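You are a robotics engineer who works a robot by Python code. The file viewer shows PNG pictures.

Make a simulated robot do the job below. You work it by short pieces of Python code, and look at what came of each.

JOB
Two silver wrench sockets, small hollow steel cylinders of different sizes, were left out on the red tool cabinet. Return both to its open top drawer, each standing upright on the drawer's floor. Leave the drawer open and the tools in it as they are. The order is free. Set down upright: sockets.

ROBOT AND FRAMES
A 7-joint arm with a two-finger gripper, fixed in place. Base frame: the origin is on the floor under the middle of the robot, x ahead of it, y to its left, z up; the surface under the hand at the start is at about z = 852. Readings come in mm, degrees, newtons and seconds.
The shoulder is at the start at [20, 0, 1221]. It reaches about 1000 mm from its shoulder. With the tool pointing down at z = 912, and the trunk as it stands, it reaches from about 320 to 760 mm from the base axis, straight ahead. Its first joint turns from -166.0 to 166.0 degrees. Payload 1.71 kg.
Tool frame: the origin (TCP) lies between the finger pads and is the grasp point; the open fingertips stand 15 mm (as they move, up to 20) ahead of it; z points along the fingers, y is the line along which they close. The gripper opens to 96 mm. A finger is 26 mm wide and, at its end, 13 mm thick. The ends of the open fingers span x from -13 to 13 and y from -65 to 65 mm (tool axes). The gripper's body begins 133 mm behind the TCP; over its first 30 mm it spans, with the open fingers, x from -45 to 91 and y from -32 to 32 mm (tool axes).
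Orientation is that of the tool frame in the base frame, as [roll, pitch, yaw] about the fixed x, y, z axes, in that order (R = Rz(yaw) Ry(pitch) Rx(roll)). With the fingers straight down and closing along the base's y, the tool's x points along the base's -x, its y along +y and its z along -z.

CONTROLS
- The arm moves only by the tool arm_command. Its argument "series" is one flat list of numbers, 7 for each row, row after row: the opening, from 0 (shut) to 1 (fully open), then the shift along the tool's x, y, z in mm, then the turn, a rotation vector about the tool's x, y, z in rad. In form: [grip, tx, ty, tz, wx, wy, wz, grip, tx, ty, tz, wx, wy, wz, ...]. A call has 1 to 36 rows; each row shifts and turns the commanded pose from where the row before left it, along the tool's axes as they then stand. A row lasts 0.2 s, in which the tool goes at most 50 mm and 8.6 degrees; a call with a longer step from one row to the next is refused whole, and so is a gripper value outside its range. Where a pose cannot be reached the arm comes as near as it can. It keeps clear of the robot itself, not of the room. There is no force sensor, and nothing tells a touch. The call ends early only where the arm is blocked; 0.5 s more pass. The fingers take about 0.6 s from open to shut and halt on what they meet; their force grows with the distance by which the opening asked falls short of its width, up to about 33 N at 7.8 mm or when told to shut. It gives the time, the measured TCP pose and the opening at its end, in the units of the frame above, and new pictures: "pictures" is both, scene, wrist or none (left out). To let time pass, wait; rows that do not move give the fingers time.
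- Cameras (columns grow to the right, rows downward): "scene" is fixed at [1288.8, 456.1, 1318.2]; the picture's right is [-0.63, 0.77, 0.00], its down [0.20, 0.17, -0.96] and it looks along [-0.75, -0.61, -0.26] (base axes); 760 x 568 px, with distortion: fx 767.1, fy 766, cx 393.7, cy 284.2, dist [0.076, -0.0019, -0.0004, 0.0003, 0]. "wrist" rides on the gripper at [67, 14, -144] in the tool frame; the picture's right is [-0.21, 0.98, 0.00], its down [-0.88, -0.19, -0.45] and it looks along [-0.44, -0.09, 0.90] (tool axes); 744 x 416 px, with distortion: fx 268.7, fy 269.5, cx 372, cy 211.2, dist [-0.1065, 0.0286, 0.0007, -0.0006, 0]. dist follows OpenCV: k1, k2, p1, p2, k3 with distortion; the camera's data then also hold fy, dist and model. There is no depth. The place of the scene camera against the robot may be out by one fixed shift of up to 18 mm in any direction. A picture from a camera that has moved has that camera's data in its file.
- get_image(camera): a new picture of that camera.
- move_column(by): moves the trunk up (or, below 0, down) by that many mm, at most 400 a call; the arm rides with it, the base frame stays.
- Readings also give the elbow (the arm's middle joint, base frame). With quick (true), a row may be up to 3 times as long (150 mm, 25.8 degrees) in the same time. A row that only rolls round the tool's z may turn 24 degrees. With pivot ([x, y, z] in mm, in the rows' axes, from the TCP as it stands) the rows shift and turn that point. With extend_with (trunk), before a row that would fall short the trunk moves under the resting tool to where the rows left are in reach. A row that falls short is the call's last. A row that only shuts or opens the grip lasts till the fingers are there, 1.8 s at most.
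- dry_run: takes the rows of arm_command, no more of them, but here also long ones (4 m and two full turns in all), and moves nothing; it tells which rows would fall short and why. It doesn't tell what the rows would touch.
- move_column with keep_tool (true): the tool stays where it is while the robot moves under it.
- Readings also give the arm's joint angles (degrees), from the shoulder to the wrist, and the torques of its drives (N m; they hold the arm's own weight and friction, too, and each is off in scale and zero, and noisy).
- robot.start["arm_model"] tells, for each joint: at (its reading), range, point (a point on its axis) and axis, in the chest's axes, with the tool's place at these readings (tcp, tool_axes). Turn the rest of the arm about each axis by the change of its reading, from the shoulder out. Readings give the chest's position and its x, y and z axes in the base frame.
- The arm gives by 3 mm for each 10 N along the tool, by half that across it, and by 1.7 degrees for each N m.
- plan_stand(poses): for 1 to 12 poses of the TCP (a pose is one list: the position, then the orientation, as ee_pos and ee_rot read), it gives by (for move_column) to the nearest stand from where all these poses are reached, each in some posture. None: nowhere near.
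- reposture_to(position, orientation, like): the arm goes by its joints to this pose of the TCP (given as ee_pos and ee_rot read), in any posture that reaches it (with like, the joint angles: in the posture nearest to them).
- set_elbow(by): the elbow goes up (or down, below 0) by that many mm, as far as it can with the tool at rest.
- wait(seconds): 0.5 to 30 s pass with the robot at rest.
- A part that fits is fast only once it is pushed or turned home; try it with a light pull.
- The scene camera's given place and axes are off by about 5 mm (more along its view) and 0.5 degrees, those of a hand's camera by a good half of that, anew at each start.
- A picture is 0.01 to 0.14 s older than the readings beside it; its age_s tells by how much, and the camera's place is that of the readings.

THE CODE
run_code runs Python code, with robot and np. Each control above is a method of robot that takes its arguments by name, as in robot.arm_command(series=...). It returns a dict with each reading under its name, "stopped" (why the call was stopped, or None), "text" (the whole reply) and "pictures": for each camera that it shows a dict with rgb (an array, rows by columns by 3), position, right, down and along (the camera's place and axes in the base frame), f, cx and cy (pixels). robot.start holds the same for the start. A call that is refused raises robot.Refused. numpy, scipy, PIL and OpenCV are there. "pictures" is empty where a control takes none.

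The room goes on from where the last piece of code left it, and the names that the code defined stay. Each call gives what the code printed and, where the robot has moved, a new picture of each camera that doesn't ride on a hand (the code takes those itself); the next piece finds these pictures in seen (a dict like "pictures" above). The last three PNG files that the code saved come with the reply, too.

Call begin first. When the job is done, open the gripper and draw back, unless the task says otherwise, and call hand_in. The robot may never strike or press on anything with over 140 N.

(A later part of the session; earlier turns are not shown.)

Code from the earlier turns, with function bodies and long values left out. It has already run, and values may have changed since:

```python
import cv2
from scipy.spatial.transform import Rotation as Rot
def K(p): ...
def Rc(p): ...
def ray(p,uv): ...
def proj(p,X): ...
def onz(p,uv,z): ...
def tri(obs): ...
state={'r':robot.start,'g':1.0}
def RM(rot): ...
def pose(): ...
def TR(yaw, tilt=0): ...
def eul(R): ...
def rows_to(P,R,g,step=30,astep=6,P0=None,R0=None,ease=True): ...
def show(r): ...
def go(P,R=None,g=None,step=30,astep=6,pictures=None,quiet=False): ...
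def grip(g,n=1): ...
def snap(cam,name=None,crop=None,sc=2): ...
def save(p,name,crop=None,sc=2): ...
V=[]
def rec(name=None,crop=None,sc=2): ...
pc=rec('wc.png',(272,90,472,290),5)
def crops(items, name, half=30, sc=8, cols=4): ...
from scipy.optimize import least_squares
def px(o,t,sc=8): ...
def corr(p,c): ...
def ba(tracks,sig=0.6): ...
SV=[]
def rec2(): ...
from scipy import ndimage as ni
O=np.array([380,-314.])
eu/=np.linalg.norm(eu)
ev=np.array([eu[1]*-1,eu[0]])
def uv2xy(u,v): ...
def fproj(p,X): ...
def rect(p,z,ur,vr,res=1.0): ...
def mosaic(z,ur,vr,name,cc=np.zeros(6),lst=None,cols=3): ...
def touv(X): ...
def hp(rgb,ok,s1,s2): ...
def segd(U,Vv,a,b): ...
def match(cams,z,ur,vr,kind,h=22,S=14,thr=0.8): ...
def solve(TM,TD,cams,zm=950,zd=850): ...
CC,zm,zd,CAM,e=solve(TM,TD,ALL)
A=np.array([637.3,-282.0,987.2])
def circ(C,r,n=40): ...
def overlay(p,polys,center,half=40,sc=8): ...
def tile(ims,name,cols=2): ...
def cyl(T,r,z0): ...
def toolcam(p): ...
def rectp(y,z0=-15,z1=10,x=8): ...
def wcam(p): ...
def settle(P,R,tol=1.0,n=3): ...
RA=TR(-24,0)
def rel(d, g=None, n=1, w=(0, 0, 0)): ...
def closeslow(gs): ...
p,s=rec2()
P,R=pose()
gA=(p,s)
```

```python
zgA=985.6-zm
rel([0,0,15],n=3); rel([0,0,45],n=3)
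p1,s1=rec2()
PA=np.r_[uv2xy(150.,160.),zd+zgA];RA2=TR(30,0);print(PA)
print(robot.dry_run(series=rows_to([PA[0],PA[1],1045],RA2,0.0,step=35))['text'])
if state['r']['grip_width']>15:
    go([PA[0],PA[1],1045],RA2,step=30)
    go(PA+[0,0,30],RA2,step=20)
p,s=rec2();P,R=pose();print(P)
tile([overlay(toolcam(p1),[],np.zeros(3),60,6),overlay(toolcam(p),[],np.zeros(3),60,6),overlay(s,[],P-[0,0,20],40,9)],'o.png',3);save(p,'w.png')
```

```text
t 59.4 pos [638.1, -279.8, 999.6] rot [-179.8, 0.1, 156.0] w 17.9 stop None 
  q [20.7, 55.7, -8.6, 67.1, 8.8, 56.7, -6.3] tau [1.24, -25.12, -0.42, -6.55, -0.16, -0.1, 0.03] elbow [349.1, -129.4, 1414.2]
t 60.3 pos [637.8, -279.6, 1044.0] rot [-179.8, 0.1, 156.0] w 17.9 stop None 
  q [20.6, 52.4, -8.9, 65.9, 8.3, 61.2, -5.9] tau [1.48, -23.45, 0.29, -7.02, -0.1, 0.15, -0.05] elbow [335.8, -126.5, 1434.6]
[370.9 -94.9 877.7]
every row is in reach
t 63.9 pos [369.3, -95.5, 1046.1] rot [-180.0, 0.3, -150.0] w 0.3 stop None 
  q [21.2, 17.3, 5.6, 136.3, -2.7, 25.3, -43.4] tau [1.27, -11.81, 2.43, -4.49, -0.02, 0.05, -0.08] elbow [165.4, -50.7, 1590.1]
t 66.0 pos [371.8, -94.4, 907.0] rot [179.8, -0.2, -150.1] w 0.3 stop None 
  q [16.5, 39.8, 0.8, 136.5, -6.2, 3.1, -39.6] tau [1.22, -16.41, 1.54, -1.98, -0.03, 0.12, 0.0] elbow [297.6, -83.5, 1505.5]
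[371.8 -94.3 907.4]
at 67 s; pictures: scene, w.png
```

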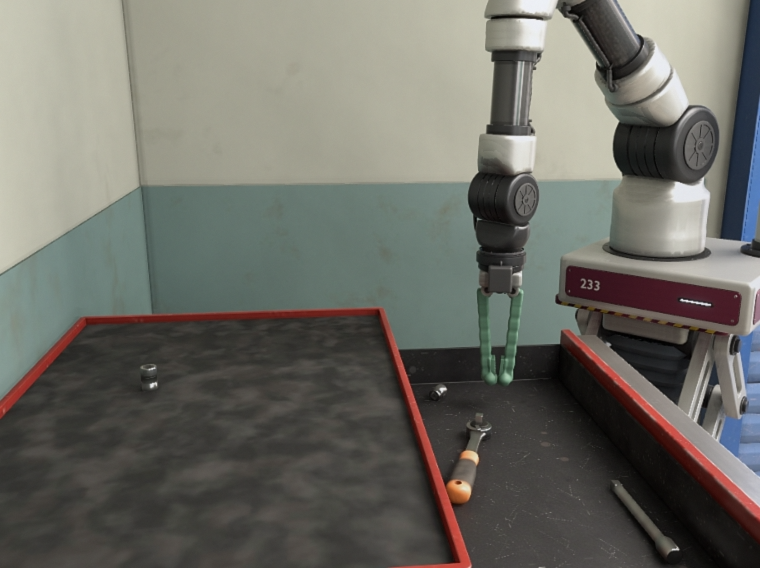

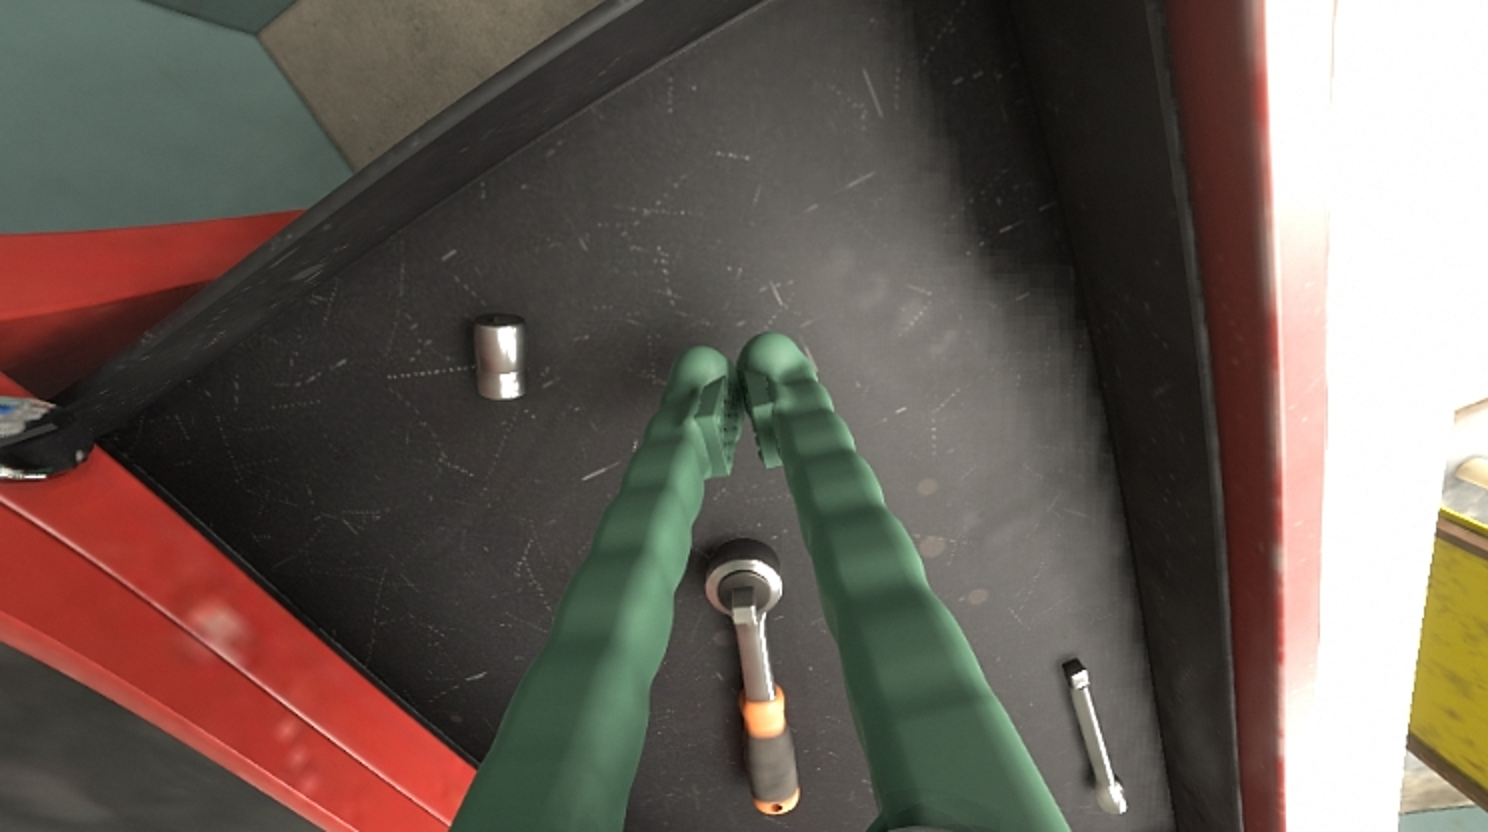

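```python
pL=p
tile([overlay(toolcam(gA[0]),[],np.zeros(3),45,8),overlay(toolcam(p1),[],np.zeros(3),45,8),overlay(s1,[],p1['P']-[0,0,15],30,12),overlay(s,[],onz(s,(438,393),zd+9),30,12)],'o3.png',2)
save(pL,'wl.png',(200,130,300,230),9)
```

```text
at 67 s; pictures: o3.png, wl.png
```

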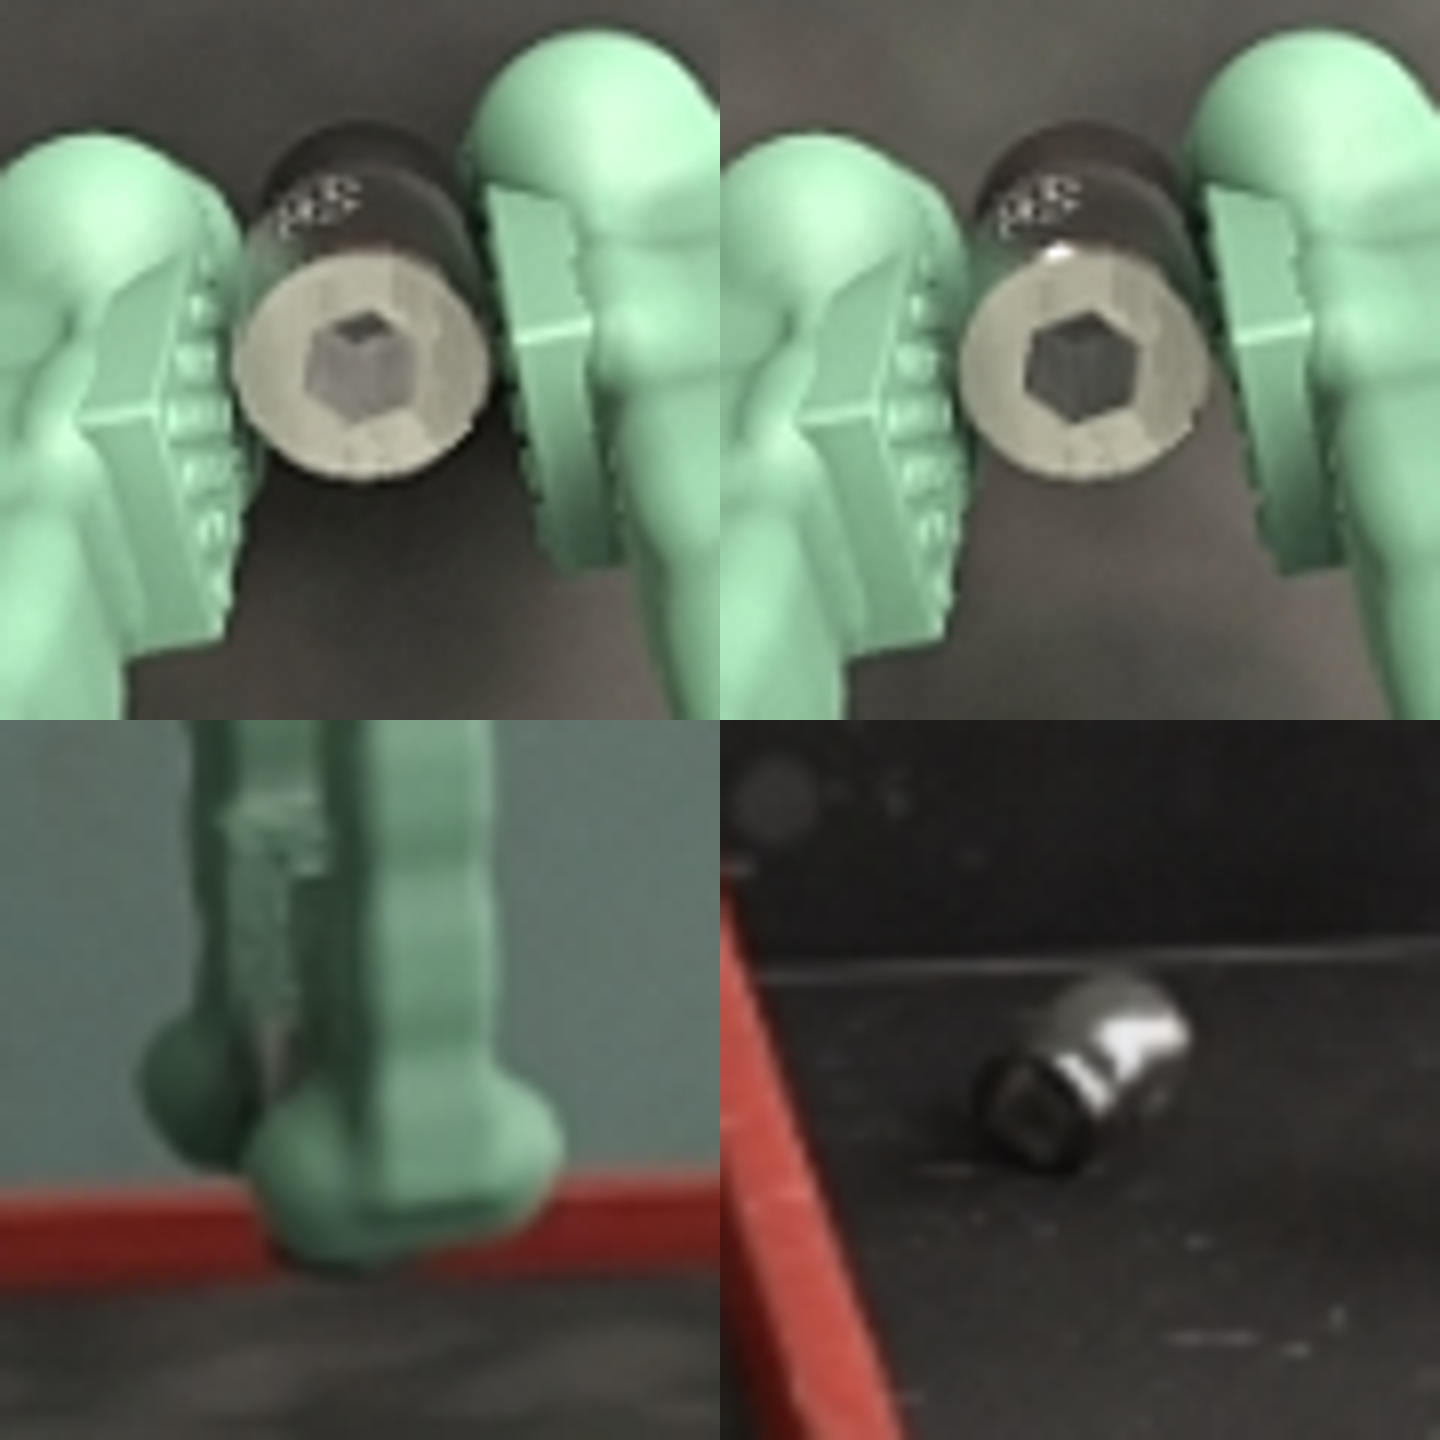

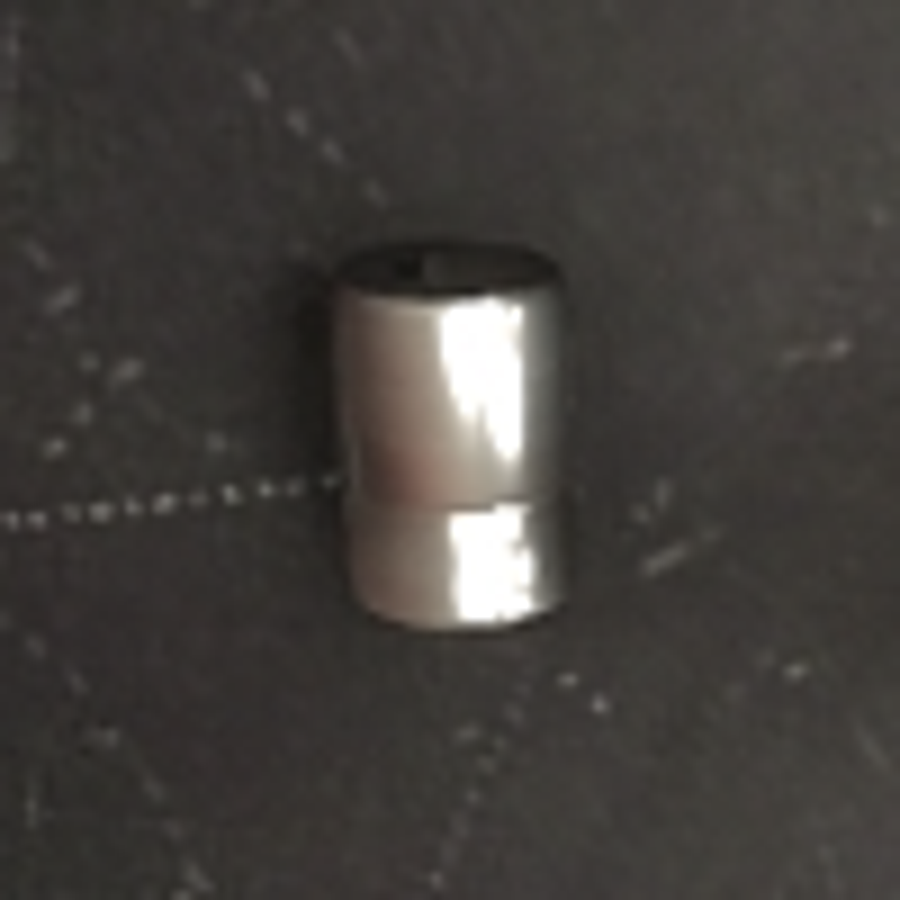

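```python
q=wcam(pL)
# socket lying: end-face centres
e_top=onz(q,px((200,130),(450,268),9),zd+9.7);e_bot=onz(q,px((200,130),(458,597),9),zd+9.5)
print(e_top,e_bot,np.linalg.norm(e_top-e_bot),np.degrees(np.arctan2(*(e_bot-e_top)[[1,0]])),touv(e_top),touv(e_bot))
for uv in ((100,437),(400,232),(600,98),(740,14)):
    X=onz(q,np.array(uv)/2-.25,zd);print('floor edge',touv(X))
def onu(p,uv,u):
    o,d=ray(p,uv);t=(u-(o[:2]-O)@eu)/(d[:2]@eu);return o+d*t
def onv(p,uv,v):
    o,d=ray(p,uv);t=(v-(o[:2]-O)@ev)/(d[:2]@ev);return o+d*t
sL=SV[-1]
for uv in ((420,382.5),(540,379.5),(420,349),(540,345.5)): X=onu(sL,uv,48);print('scene',X,touv(X))
for uv in ((310,215),(450,115),(600,18)): X=onu(q,np.array(uv)/2-.25,48);print('wrist top edge',X,touv(X))
# finger capsule overlay
def sphere(C,r,cam):
    d=np.array(C,float)-cam['position'];D=np.linalg.norm(d);d/=D;a=np.cross(d,[0,1,0.1]);a/=np.linalg.norm(a);b=np.cross(d,a);t=np.linspace(0,2*np.pi,40)
    return C+r*(np.outer(np.cos(t),a)+np.outer(np.sin(t),b))
tc=toolcam(pc)
ims=[overlay(tc,[sphere(np.array([sx*L,sy*(9.55+r_),zc]),r_,tc) for sx in (1,-1) for sy in (1,-1)],np.zeros(3),60,6) for L,r_,zc in ((7,8.5,11.5),(9,8.5,11.5))]
tile(ims,'o4.png')
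```

```text
[ 386.4 -180.8  861.4] [ 415.  -176.6  861.2] 28.96219436967237 8.442155178862693 (np.float64(99.50293165168229), np.float64(88.76677522495022)) (np.float64(122.60654200166674), np.float64(71.30275817552045))
floor edge (np.float64(52.83105380412773), np.float64(-116.1845141954971))
floor edge (np.float64(55.899789210713024), np.float64(70.63953104524501))
floor edge (np.float64(55.83523193024678), np.float64(157.9866235902979))
floor edge (np.float64(56.093835216260175), np.float64(209.0106253356382))
scene [ 371.1 -238.   840.1] (np.float64(48.00000000000001), np.float64(59.6389721043625))
scene [230.  -99.5 836.8] (np.float64(48.000000000000036), np.float64(257.3411034461217))
scene [ 371.4 -238.3  897.3] (np.float64(47.999999999999915), np.float64(59.14980969379541))
scene [ 232.  -101.5  895.7] (np.float64(47.9999999999997), np.float64(254.47089535378313))
wrist top edge [ 358.7 -225.8  895.6] (np.float64(47.999999999999986), np.float64(77.03253423246109))
wrist top edge [ 322.5 -190.3  893. ] (np.float64(48.00000000000004), np.float64(127.70041951606918))
wrist top edge [ 289.6 -157.9  889.6] (np.float64(47.999999999999986), np.float64(173.86003690786586))
at 67 s; pictures: o4.png
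```

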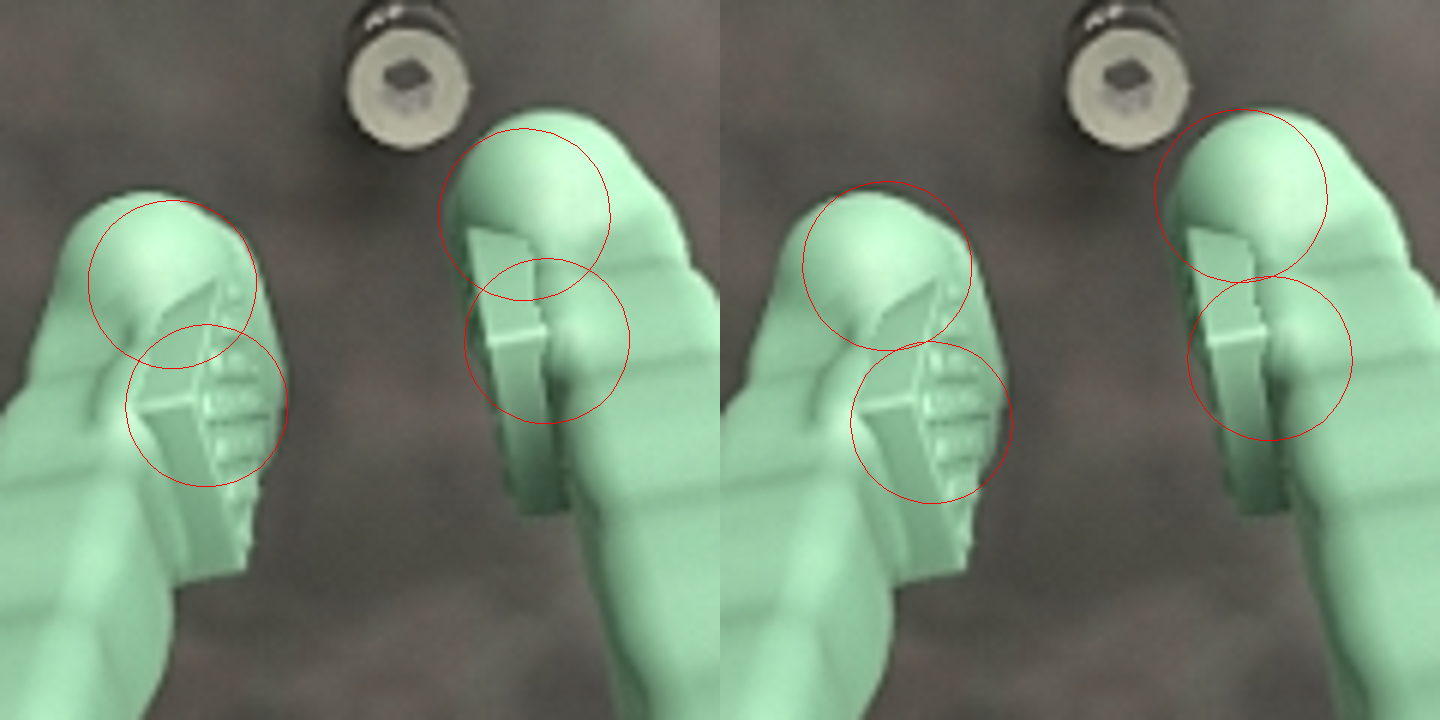

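```python
Cs=(e_top+e_bot)/2;hd=8.4
go(pose()[0]+[0,0,20],g=0.45,step=15)
R1=TR(hd,0)
go([Cs[0],Cs[1],915],R1,0.45,step=20)
settle([Cs[0],Cs[1],905],R1)
p,s=rec2();P,R=pose();print(P)
def cylax(T,Bt,r):
    a=(T-Bt)/np.linalg.norm(T-Bt);b=np.cross(a,[0.01,0.02,1]);b/=np.linalg.norm(b);c=np.cross(a,b);t=np.linspace(0,2*np.pi,40)
    o=r*(np.outer(np.cos(t),b)+np.outer(np.sin(t),c));return [T+o,Bt+o]
def lying(C,hd,L=27.5,r=9.5):
    h=np.array([np.cos(np.radians(hd)),np.sin(np.radians(hd)),0]);return cylax(C-h*L/2,C+h*L/2,r)
tile([overlay(wcam(p),lying(Cs,hd)+[np.array([P,P+R[:,2]*(P[2]-Cs[2])])],Cs,60,6),overlay(s,[],Cs+[0,0,20],60,6)],'o.png');save(p,'w.png')
```

```text
t 67.6 pos [373.5, -94.7, 927.7] rot [179.8, 0.1, -150.0] w 43.3 stop None 
  q [17.6, 36.4, 1.9, 137.0, -6.2, 5.8, -39.9] tau [1.23, -14.92, 2.16, -2.07, -0.1, 0.14, 0.0] elbow [275.4, -80.4, 1521.6]
t 69.5 pos [399.2, -179.1, 914.2] rot [-179.6, 0.1, -171.8] w 43.3 stop None 
  q [26.3, 40.6, 0.1, 127.2, 0.1, 11.2, -34.5] tau [1.11, -17.49, 1.46, -2.63, -0.17, -0.06, 0.02] elbow [277.8, -126.2, 1497.6]
t 71.1 pos [400.0, -178.8, 905.7] rot [-179.7, 0.2, -171.2] w 43.3 stop None 
  q [26.7, 42.2, 0.6, 126.8, -0.2, 9.9, -34.9] tau [0.84, -17.7, 2.07, -2.55, 0.0, -0.04, 0.03] elbow [287.0, -136.2, 1491.0]
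[ 400.  -178.6  905.9]
at 72 s; pictures: scene, o.png, w.png
```

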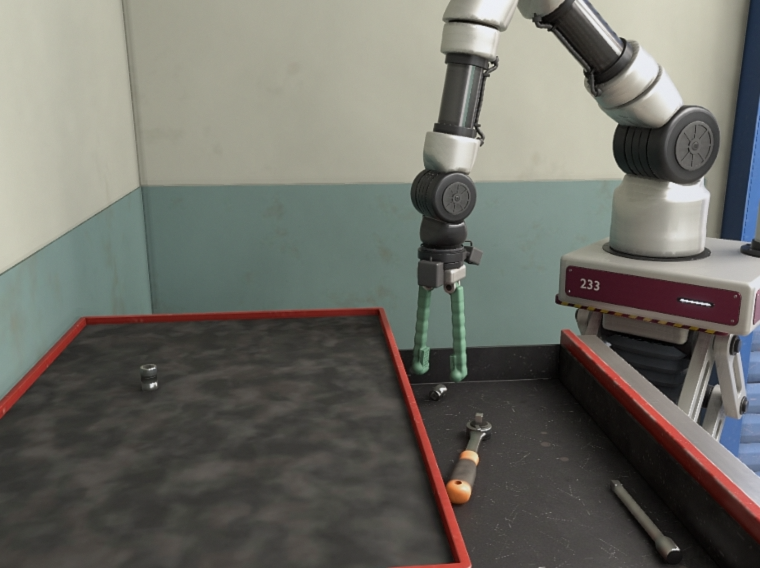

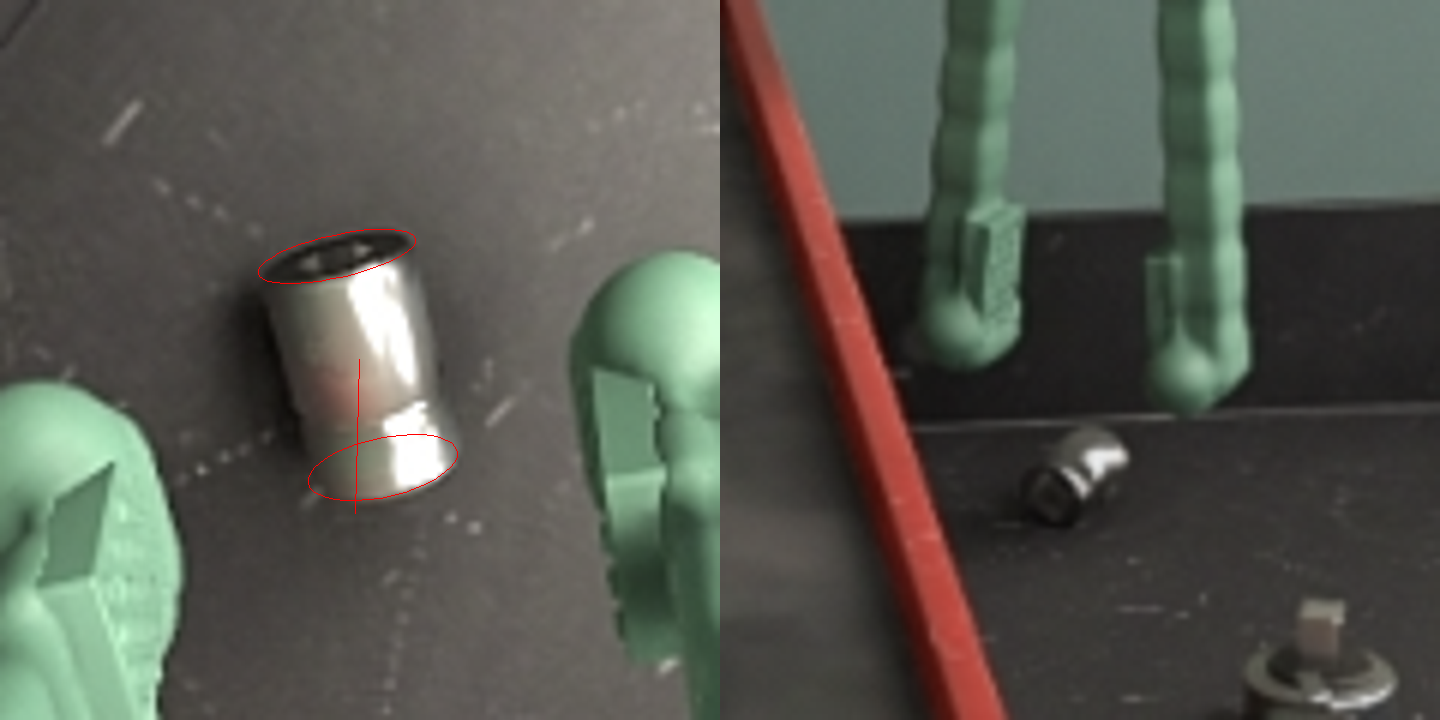

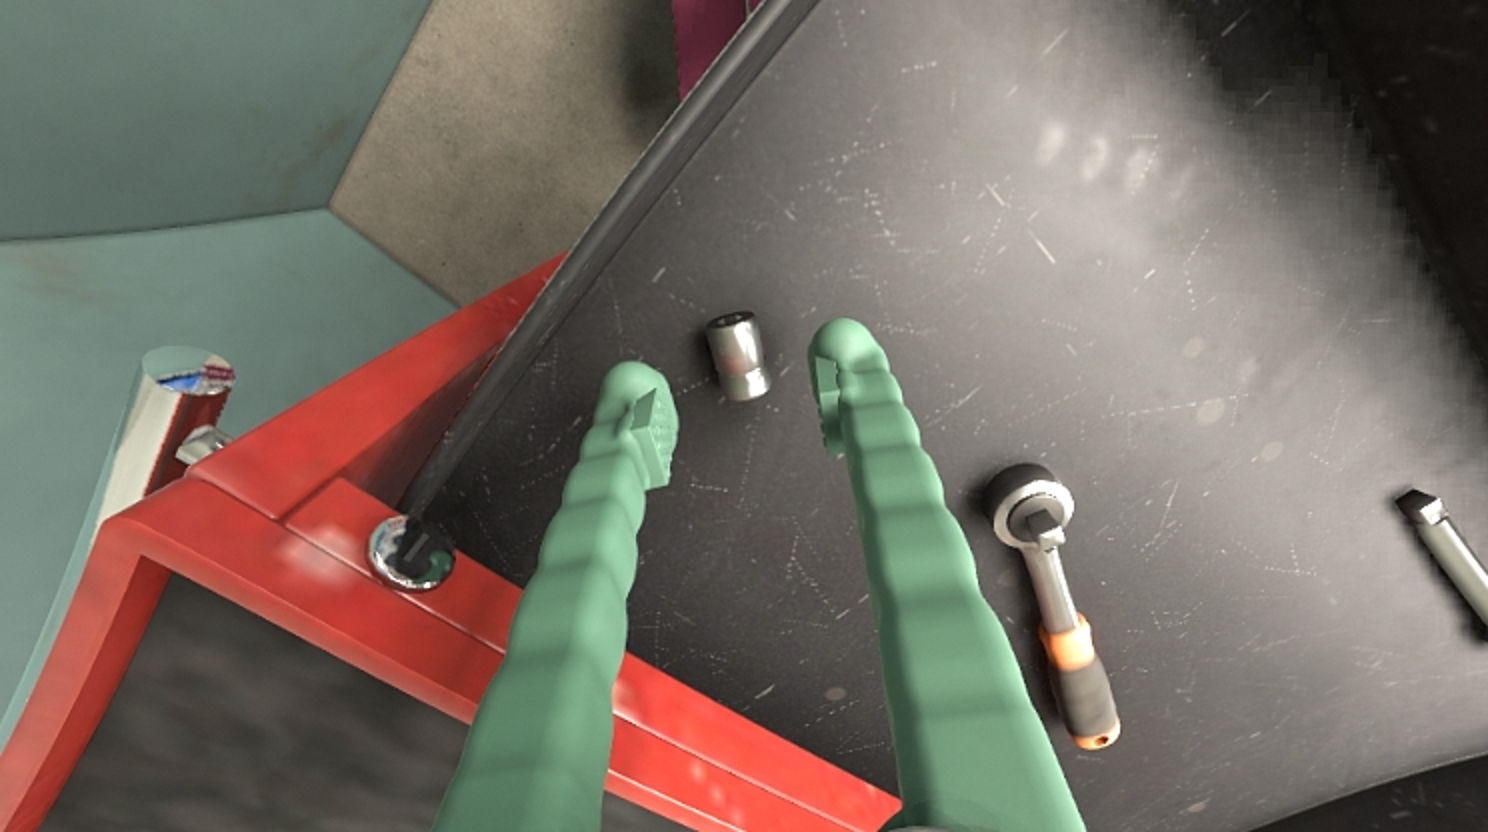

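```python
h=np.array([np.cos(np.radians(hd)),np.sin(np.radians(hd)),0])
rel(-1.5*h+[0,0,-28],n=5)
p,s=rec2();P,R=pose();print(P)
rel([0,0,873.2-P[2]],n=2)
p,s=rec2();P,R=pose();print(P)
tile([overlay(wcam(p),lying(Cs,hd)+[np.array([P,P+R[:,2]*(P[2]-Cs[2])])],Cs,60,6),overlay(s,[],Cs+[0,0,10],36,10)],'o.png')
```

```text
t 73.0 pos [398.5, -179.5, 874.8] rot [-179.7, 0.2, -171.2] w 43.3 stop None 
  q [26.9, 46.5, 0.6, 125.9, -0.5, 6.4, -34.8] tau [1.28, -17.92, 1.88, -2.18, -0.16, -0.13, -0.05] elbow [300.7, -145.0, 1469.9]
[ 398.4 -179.5  875. ]
t 74.0 pos [398.2, -178.9, 875.2] rot [-179.7, 0.2, -171.2] w 43.3 stop None 
  q [26.8, 46.7, 0.6, 125.9, -0.5, 6.2, -34.7] tau [1.33, -18.2, 1.93, -2.4, -0.1, -0.05, 0.03] elbow [304.4, -145.6, 1468.4]
[ 398.3 -179.   875.3]
at 75 s; pictures: scene, o.png
```

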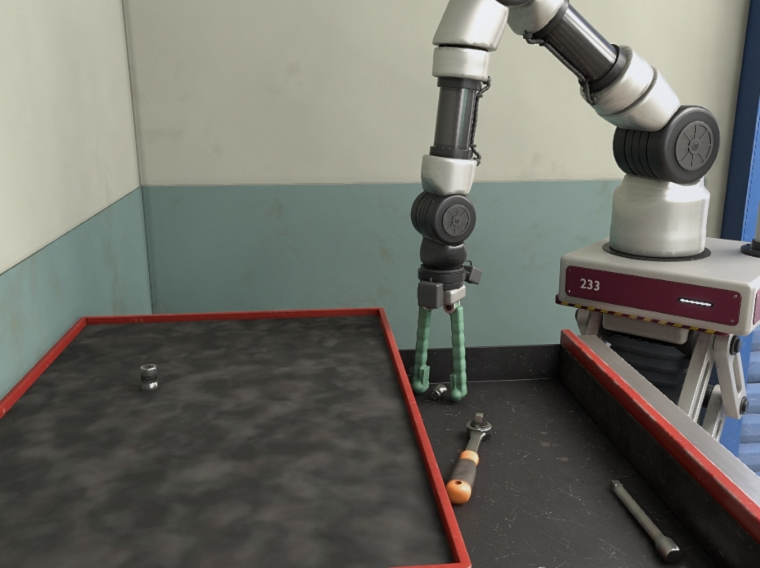

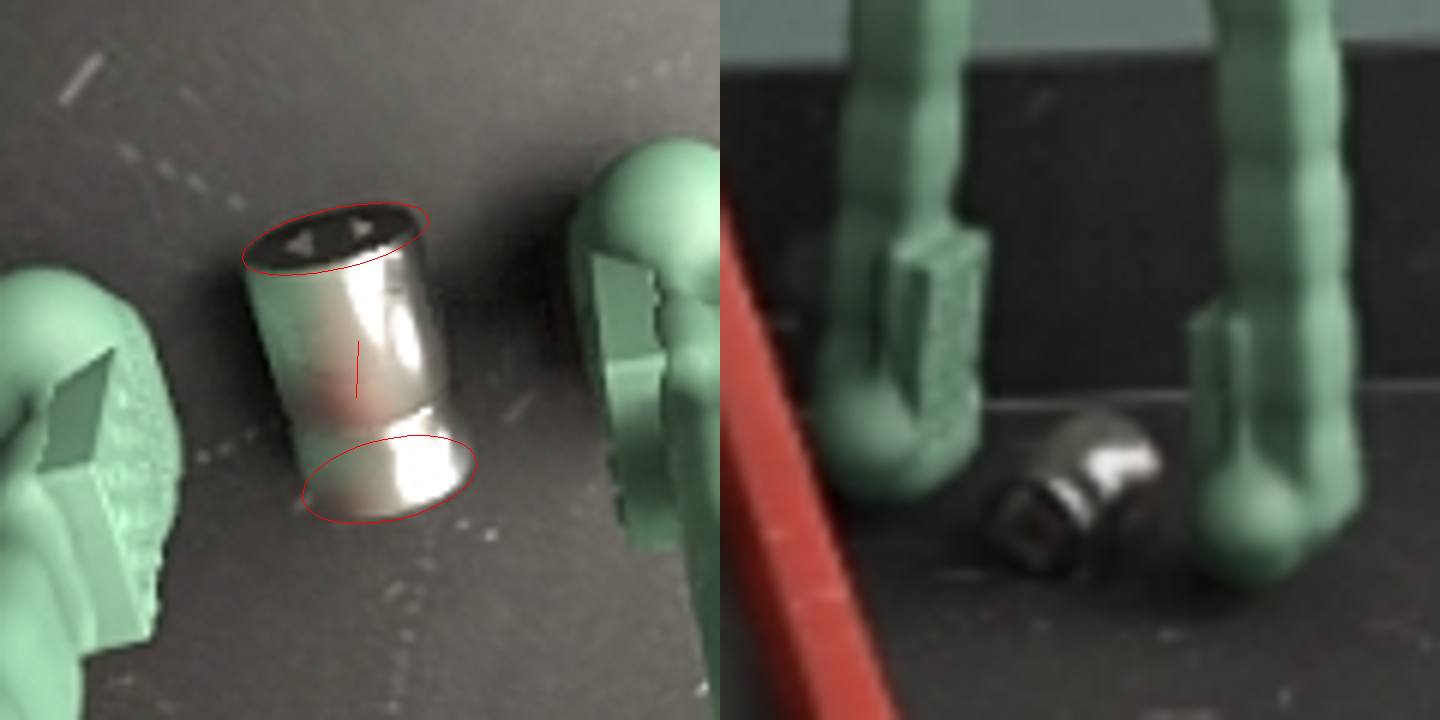

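```python
TC=toolcam(pc);TCp=TC['position'];TCR=Rc(TC)
def cam2tcp(q):
    R=Rc(q)@TCR.T;return q['position']-R@TCp,R
# build floor map from calibrated views
def locate(p,z,refs,ur,vr,kind='dr',excl=(),h=16,S=7,thr=0.55,iters=2,res=0.5):
    q=wcam(p)
    def prep(c):
        rgb,ok,X=rect(c,z,ur,vr,res);U,Vv=touv(X)
        if kind=='dr':
            ok&=segd(U,Vv,(240,110),(410,45))>35; ok&=segd(U,Vv,(395,243),(555,243))>22
            t=(968-z)/(c['position'][2]-z); vc=touv(c['position'])[1]; ok&=(Vv+(vc-Vv)*t)>12
        for e_,rr in excl: ok&=np.hypot(*(X[...,:2]-np.array(e_)[:2]).transpose(2,0,1))>rr
        return hp(rgb,ok,*( (1.0/res,5/res) if kind=='dr' else (1.5/res,12/res))),ni.minimum_filter(ok.astype(np.uint8),int(2*h/res)+5,mode='constant')>0,X
    RF=[prep(c) for c in refs];hh=int(h/res);SS=int(S/res)
    for it in range(iters):
        I,M,X=prep(q);H,W=I.shape;obj=[];img=[]
        for y in range(hh+SS,H-hh-SS,int(14/res)):
            for x in range(hh+SS,W-hh-SS,int(14/res)):
                if not M[y,x]: continue
                for Ir,Mr,_ in RF:
                    if not Mr[y,x]: continue
                    C=cv2.matchTemplate(I[y-hh-SS:y+hh+SS+1,x-hh-SS:x+hh+SS+1],Ir[y-hh:y+hh+1,x-hh:x+hh+1],cv2.TM_CCOEFF_NORMED)
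                    j,k=np.unravel_index(C.argmax(),C.shape)
                    if C[j,k]<thr or min(j,k)==0 or max(j,k)==2*SS: continue
                    dy=j-SS+0.5*(C[j-1,k]-C[j+1,k])/(C[j-1,k]-2*C[j,k]+C[j+1,k]);dx=k-SS+0.5*(C[j,k-1]-C[j,k+1])/(C[j,k-1]-2*C[j,k]+C[j,k+1])
                    obj.append(X[y,x]);img.append(fproj(q,X[y,x]+np.r_[(eu*dx+ev*dy)*res,0]))
        obj=np.array(obj);img=np.array(img);q0=wcam(p)
        def f(x):
            return np.r_[(fproj(corr(q0,x),obj)-img).ravel()/0.4,x[:3]/1.5,x[3:]/np.radians(0.2)]
        s_=least_squares(f,np.zeros(6),loss='soft_l1',x_scale='jac');q=corr(q0,s_.x)
    P,R=cam2tcp(q)
    print('vis TCP',np.round(P,2).tolist(),np.round(eul(R),2).tolist(),'read',p['P'],'n',len(obj),'rms',round(float(np.sqrt(np.mean(s_.fun[:-6]**2))*0.4),2))
    return q
DREF=[CAM[i] for i in (1,12,13)]
for p in V[-3:]: q=locate(p,zd,DREF,(58,330),(0,280),excl=[(Cs,28)])
```

```text
vis TCP [400.4, -178.58, 905.54] [-179.8, 0.24, -171.24] read [ 400.  -178.6  905.9] n 186 rms 0.22
vis TCP [399.31, -179.29, 876.46] [-179.82, 0.25, -171.24] read [ 398.4 -179.5  875. ] n 175 rms 0.25
vis TCP [399.44, -178.83, 874.73] [-179.81, 0.22, -171.24] read [ 398.3 -179.   875.3] n 175 rms 0.25
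at 75 s; pictures: none, as the robot has not moved
```

```python
rel([0,0,-2.2],n=1)
p,s=rec2();q=locate(p,zd,DREF,(58,330),(0,280),excl=[(Cs,28)])
GH=14.5/96
closeslow([0.35,0.28,0.23,0.19,GH,GH,GH])
pa,sa=rec2();qa=locate(pa,zd,DREF,(58,330),(0,280),excl=[(Cs,28)])
rel([0,0,10],n=3)
pb,sb=rec2();print(state['r']['grip_width'])
tile([overlay(toolcam(pa),[],np.array([0,0,10.]),45,8),overlay(toolcam(pb),[],np.array([0,0,10.]),45,8),overlay(sa,[],Cs+[0,0,10],30,12),overlay(sb,[],Cs+[0,0,10],30,12)],'o.png')
```

```text
t 74.9 pos [399.9, -177.5, 872.9] rot [-179.7, 0.2, -171.2] w 43.3 stop None 
  q [26.7, 47.0, 0.6, 125.9, -0.5, 6.0, -34.7] tau [0.9, -18.23, 1.38, -2.66, -0.11, -0.12, 0.03] elbow [305.0, -141.1, 1465.5]
vis TCP [398.97, -178.79, 872.39] [-179.83, 0.26, -171.24] read [ 399.2 -177.6  872.3] n 170 rms 0.23
t 77.6 pos [399.4, -177.1, 872.4] rot [-179.9, 0.2, -171.6] w 18.5 stop None 
  q [26.9, 47.0, 0.7, 125.8, -0.3, 6.1, -34.5] tau [1.43, -17.65, 1.78, -1.93, -0.12, 0.06, -0.03] elbow [304.9, -147.9, 1465.0]
vis TCP [399.07, -178.39, 872.65] [-179.99, 0.19, -171.6] read [ 399.4 -177.1  872.4] n 171 rms 0.22
t 79.1 pos [398.1, -178.8, 881.9] rot [-179.9, 0.2, -171.6] w 18.5 stop None 
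  q [27.0, 45.6, 0.7, 126.2, -0.3, 7.1, -34.5] tau [1.12, -18.05, 1.27, -2.84, -0.04, 0.17, -0.03] elbow [303.9, -142.8, 1475.0]
18.5
at 80 s; pictures: scene, o.png
```

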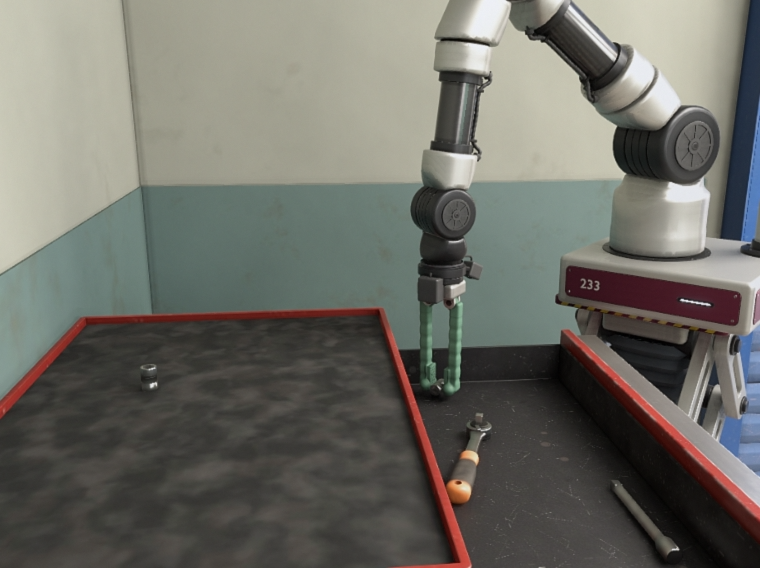

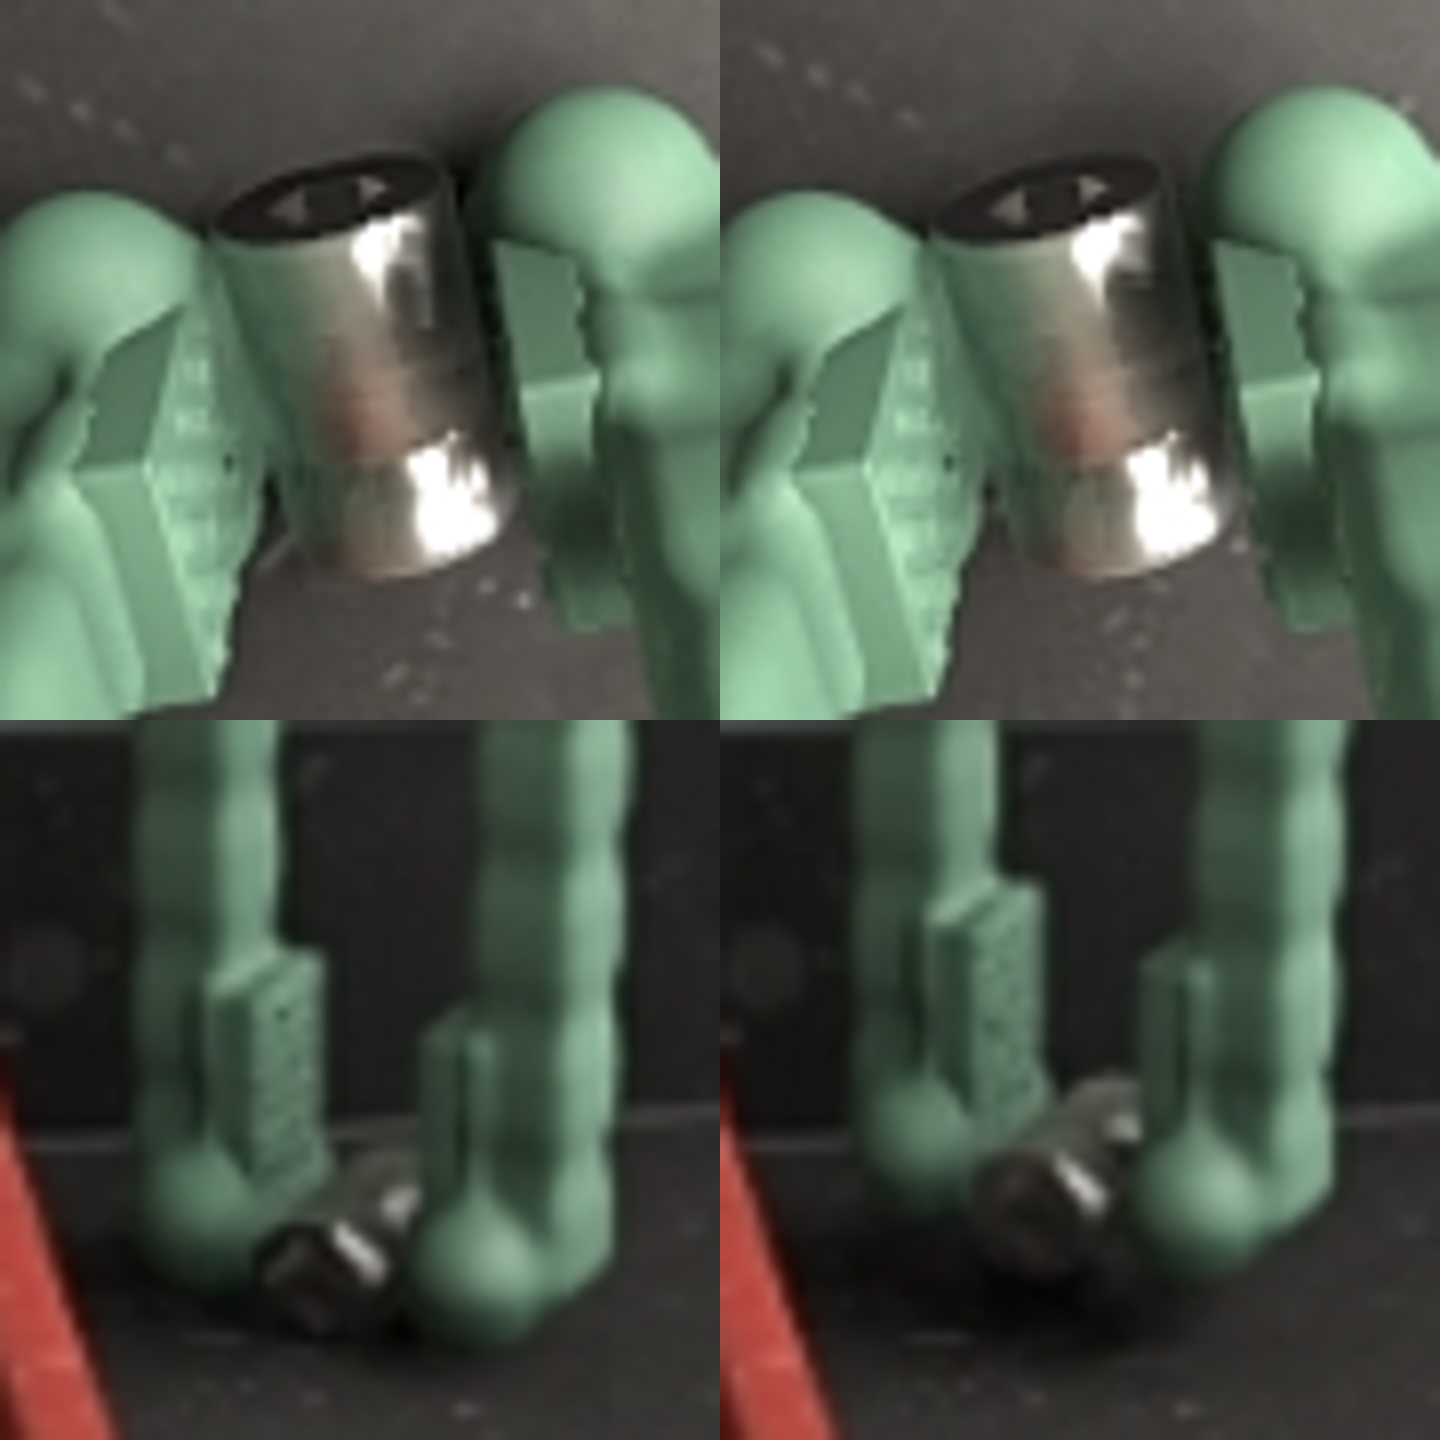

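```python
def chain(poses,g,P0=None,R0=None):
    if P0 is None: P0,R0=pose()
    s=[]
    for P,R in poses:
        s+=rows_to(P,R,g,step=400,astep=45,P0=P0,R0=R0,ease=False);P0,R0=np.array(P,float),R
    return s
def UV(u,v,z): return np.r_[uv2xy(float(u),float(v)),z]
for u,v in ((155,165),(330,180)):
    ps=[(UV(u,v,882),TR(-60,0)),(UV(u,v,882),TR(-135,0)),(UV(u,v,930),TR(-45,0)),(UV(u,v,930),TR(45,0)),(UV(u,v,910),TR(45,-55)),(UV(u,v,872),TR(45,-55)),(UV(u,v,890),TR(45,-55)),(UV(u,v,890),TR(45,35)),(UV(u,v,875),TR(45,35))]
    s=chain(ps,GH);print(u,v,len(s)//7,robot.dry_run(series=s)['text'])
```

```text
155 165 16 every row is in reach
330 180 16 every row is in reach
at 80 s; pictures: scene
```

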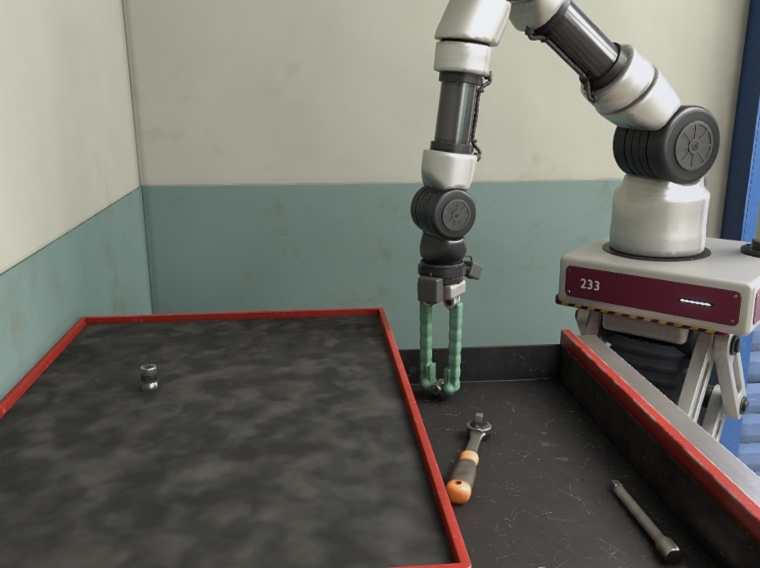

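```python
M1=UV(140,180,882)
go(M1,TR(0,0),step=10,astep=4)
if state['r']['grip_width']>16:
    go(UV(170,185,882),TR(-65,0),step=10,astep=5)
if state['r']['grip_width']>16:
    go(UV(170,185,882),TR(-134.5,0),step=10,astep=5)
pb2,sb2=rec2();q=locate(pb2,zd,DREF,(58,400),(0,280),excl=[(pose()[0],35),(Cs,5)])
tile([overlay(toolcam(pb),[],np.array([0,0,10.]),45,8),overlay(toolcam(pb2),[],np.array([0,0,10.]),45,8)],'o.png');save(pb2,'w.png')
```

```text
t 82.6 pos [349.7, -89.0, 881.6] rot [-179.9, -0.1, -179.9] w 18.5 stop None 
  q [16.6, 43.8, 1.0, 139.9, 8.0, -4.6, -23.9] tau [1.35, -15.97, 2.41, -0.96, -0.16, -0.12, -0.04] elbow [312.7, -88.1, 1482.4]
t 86.7 pos [368.6, -62.2, 882.0] rot [179.9, 0.0, 115.0] w 18.5 stop None 
  q [14.2, 44.0, 4.0, 138.0, 42.1, -3.8, 11.5] tau [1.47, -16.03, 2.48, -0.96, -0.2, 0.03, 0.01] elbow [318.0, -73.3, 1482.4]
t 90.4 pos [364.6, -61.7, 880.5] rot [-179.0, 0.3, 45.6] w 18.5 stop None 
  q [19.2, 44.7, 9.2, 137.6, 72.9, -6.3, 49.0] tau [0.73, -16.96, 3.34, -1.39, -0.07, 0.11, -0.03] elbow [313.9, -97.2, 1480.4]
vis TCP [365.35, -62.64, 881.42] [-179.16, 0.4, 45.63] read [365.  -61.2 880.8] n 189 rms 0.23
at 91 s; pictures: scene, o.png, w.png
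```

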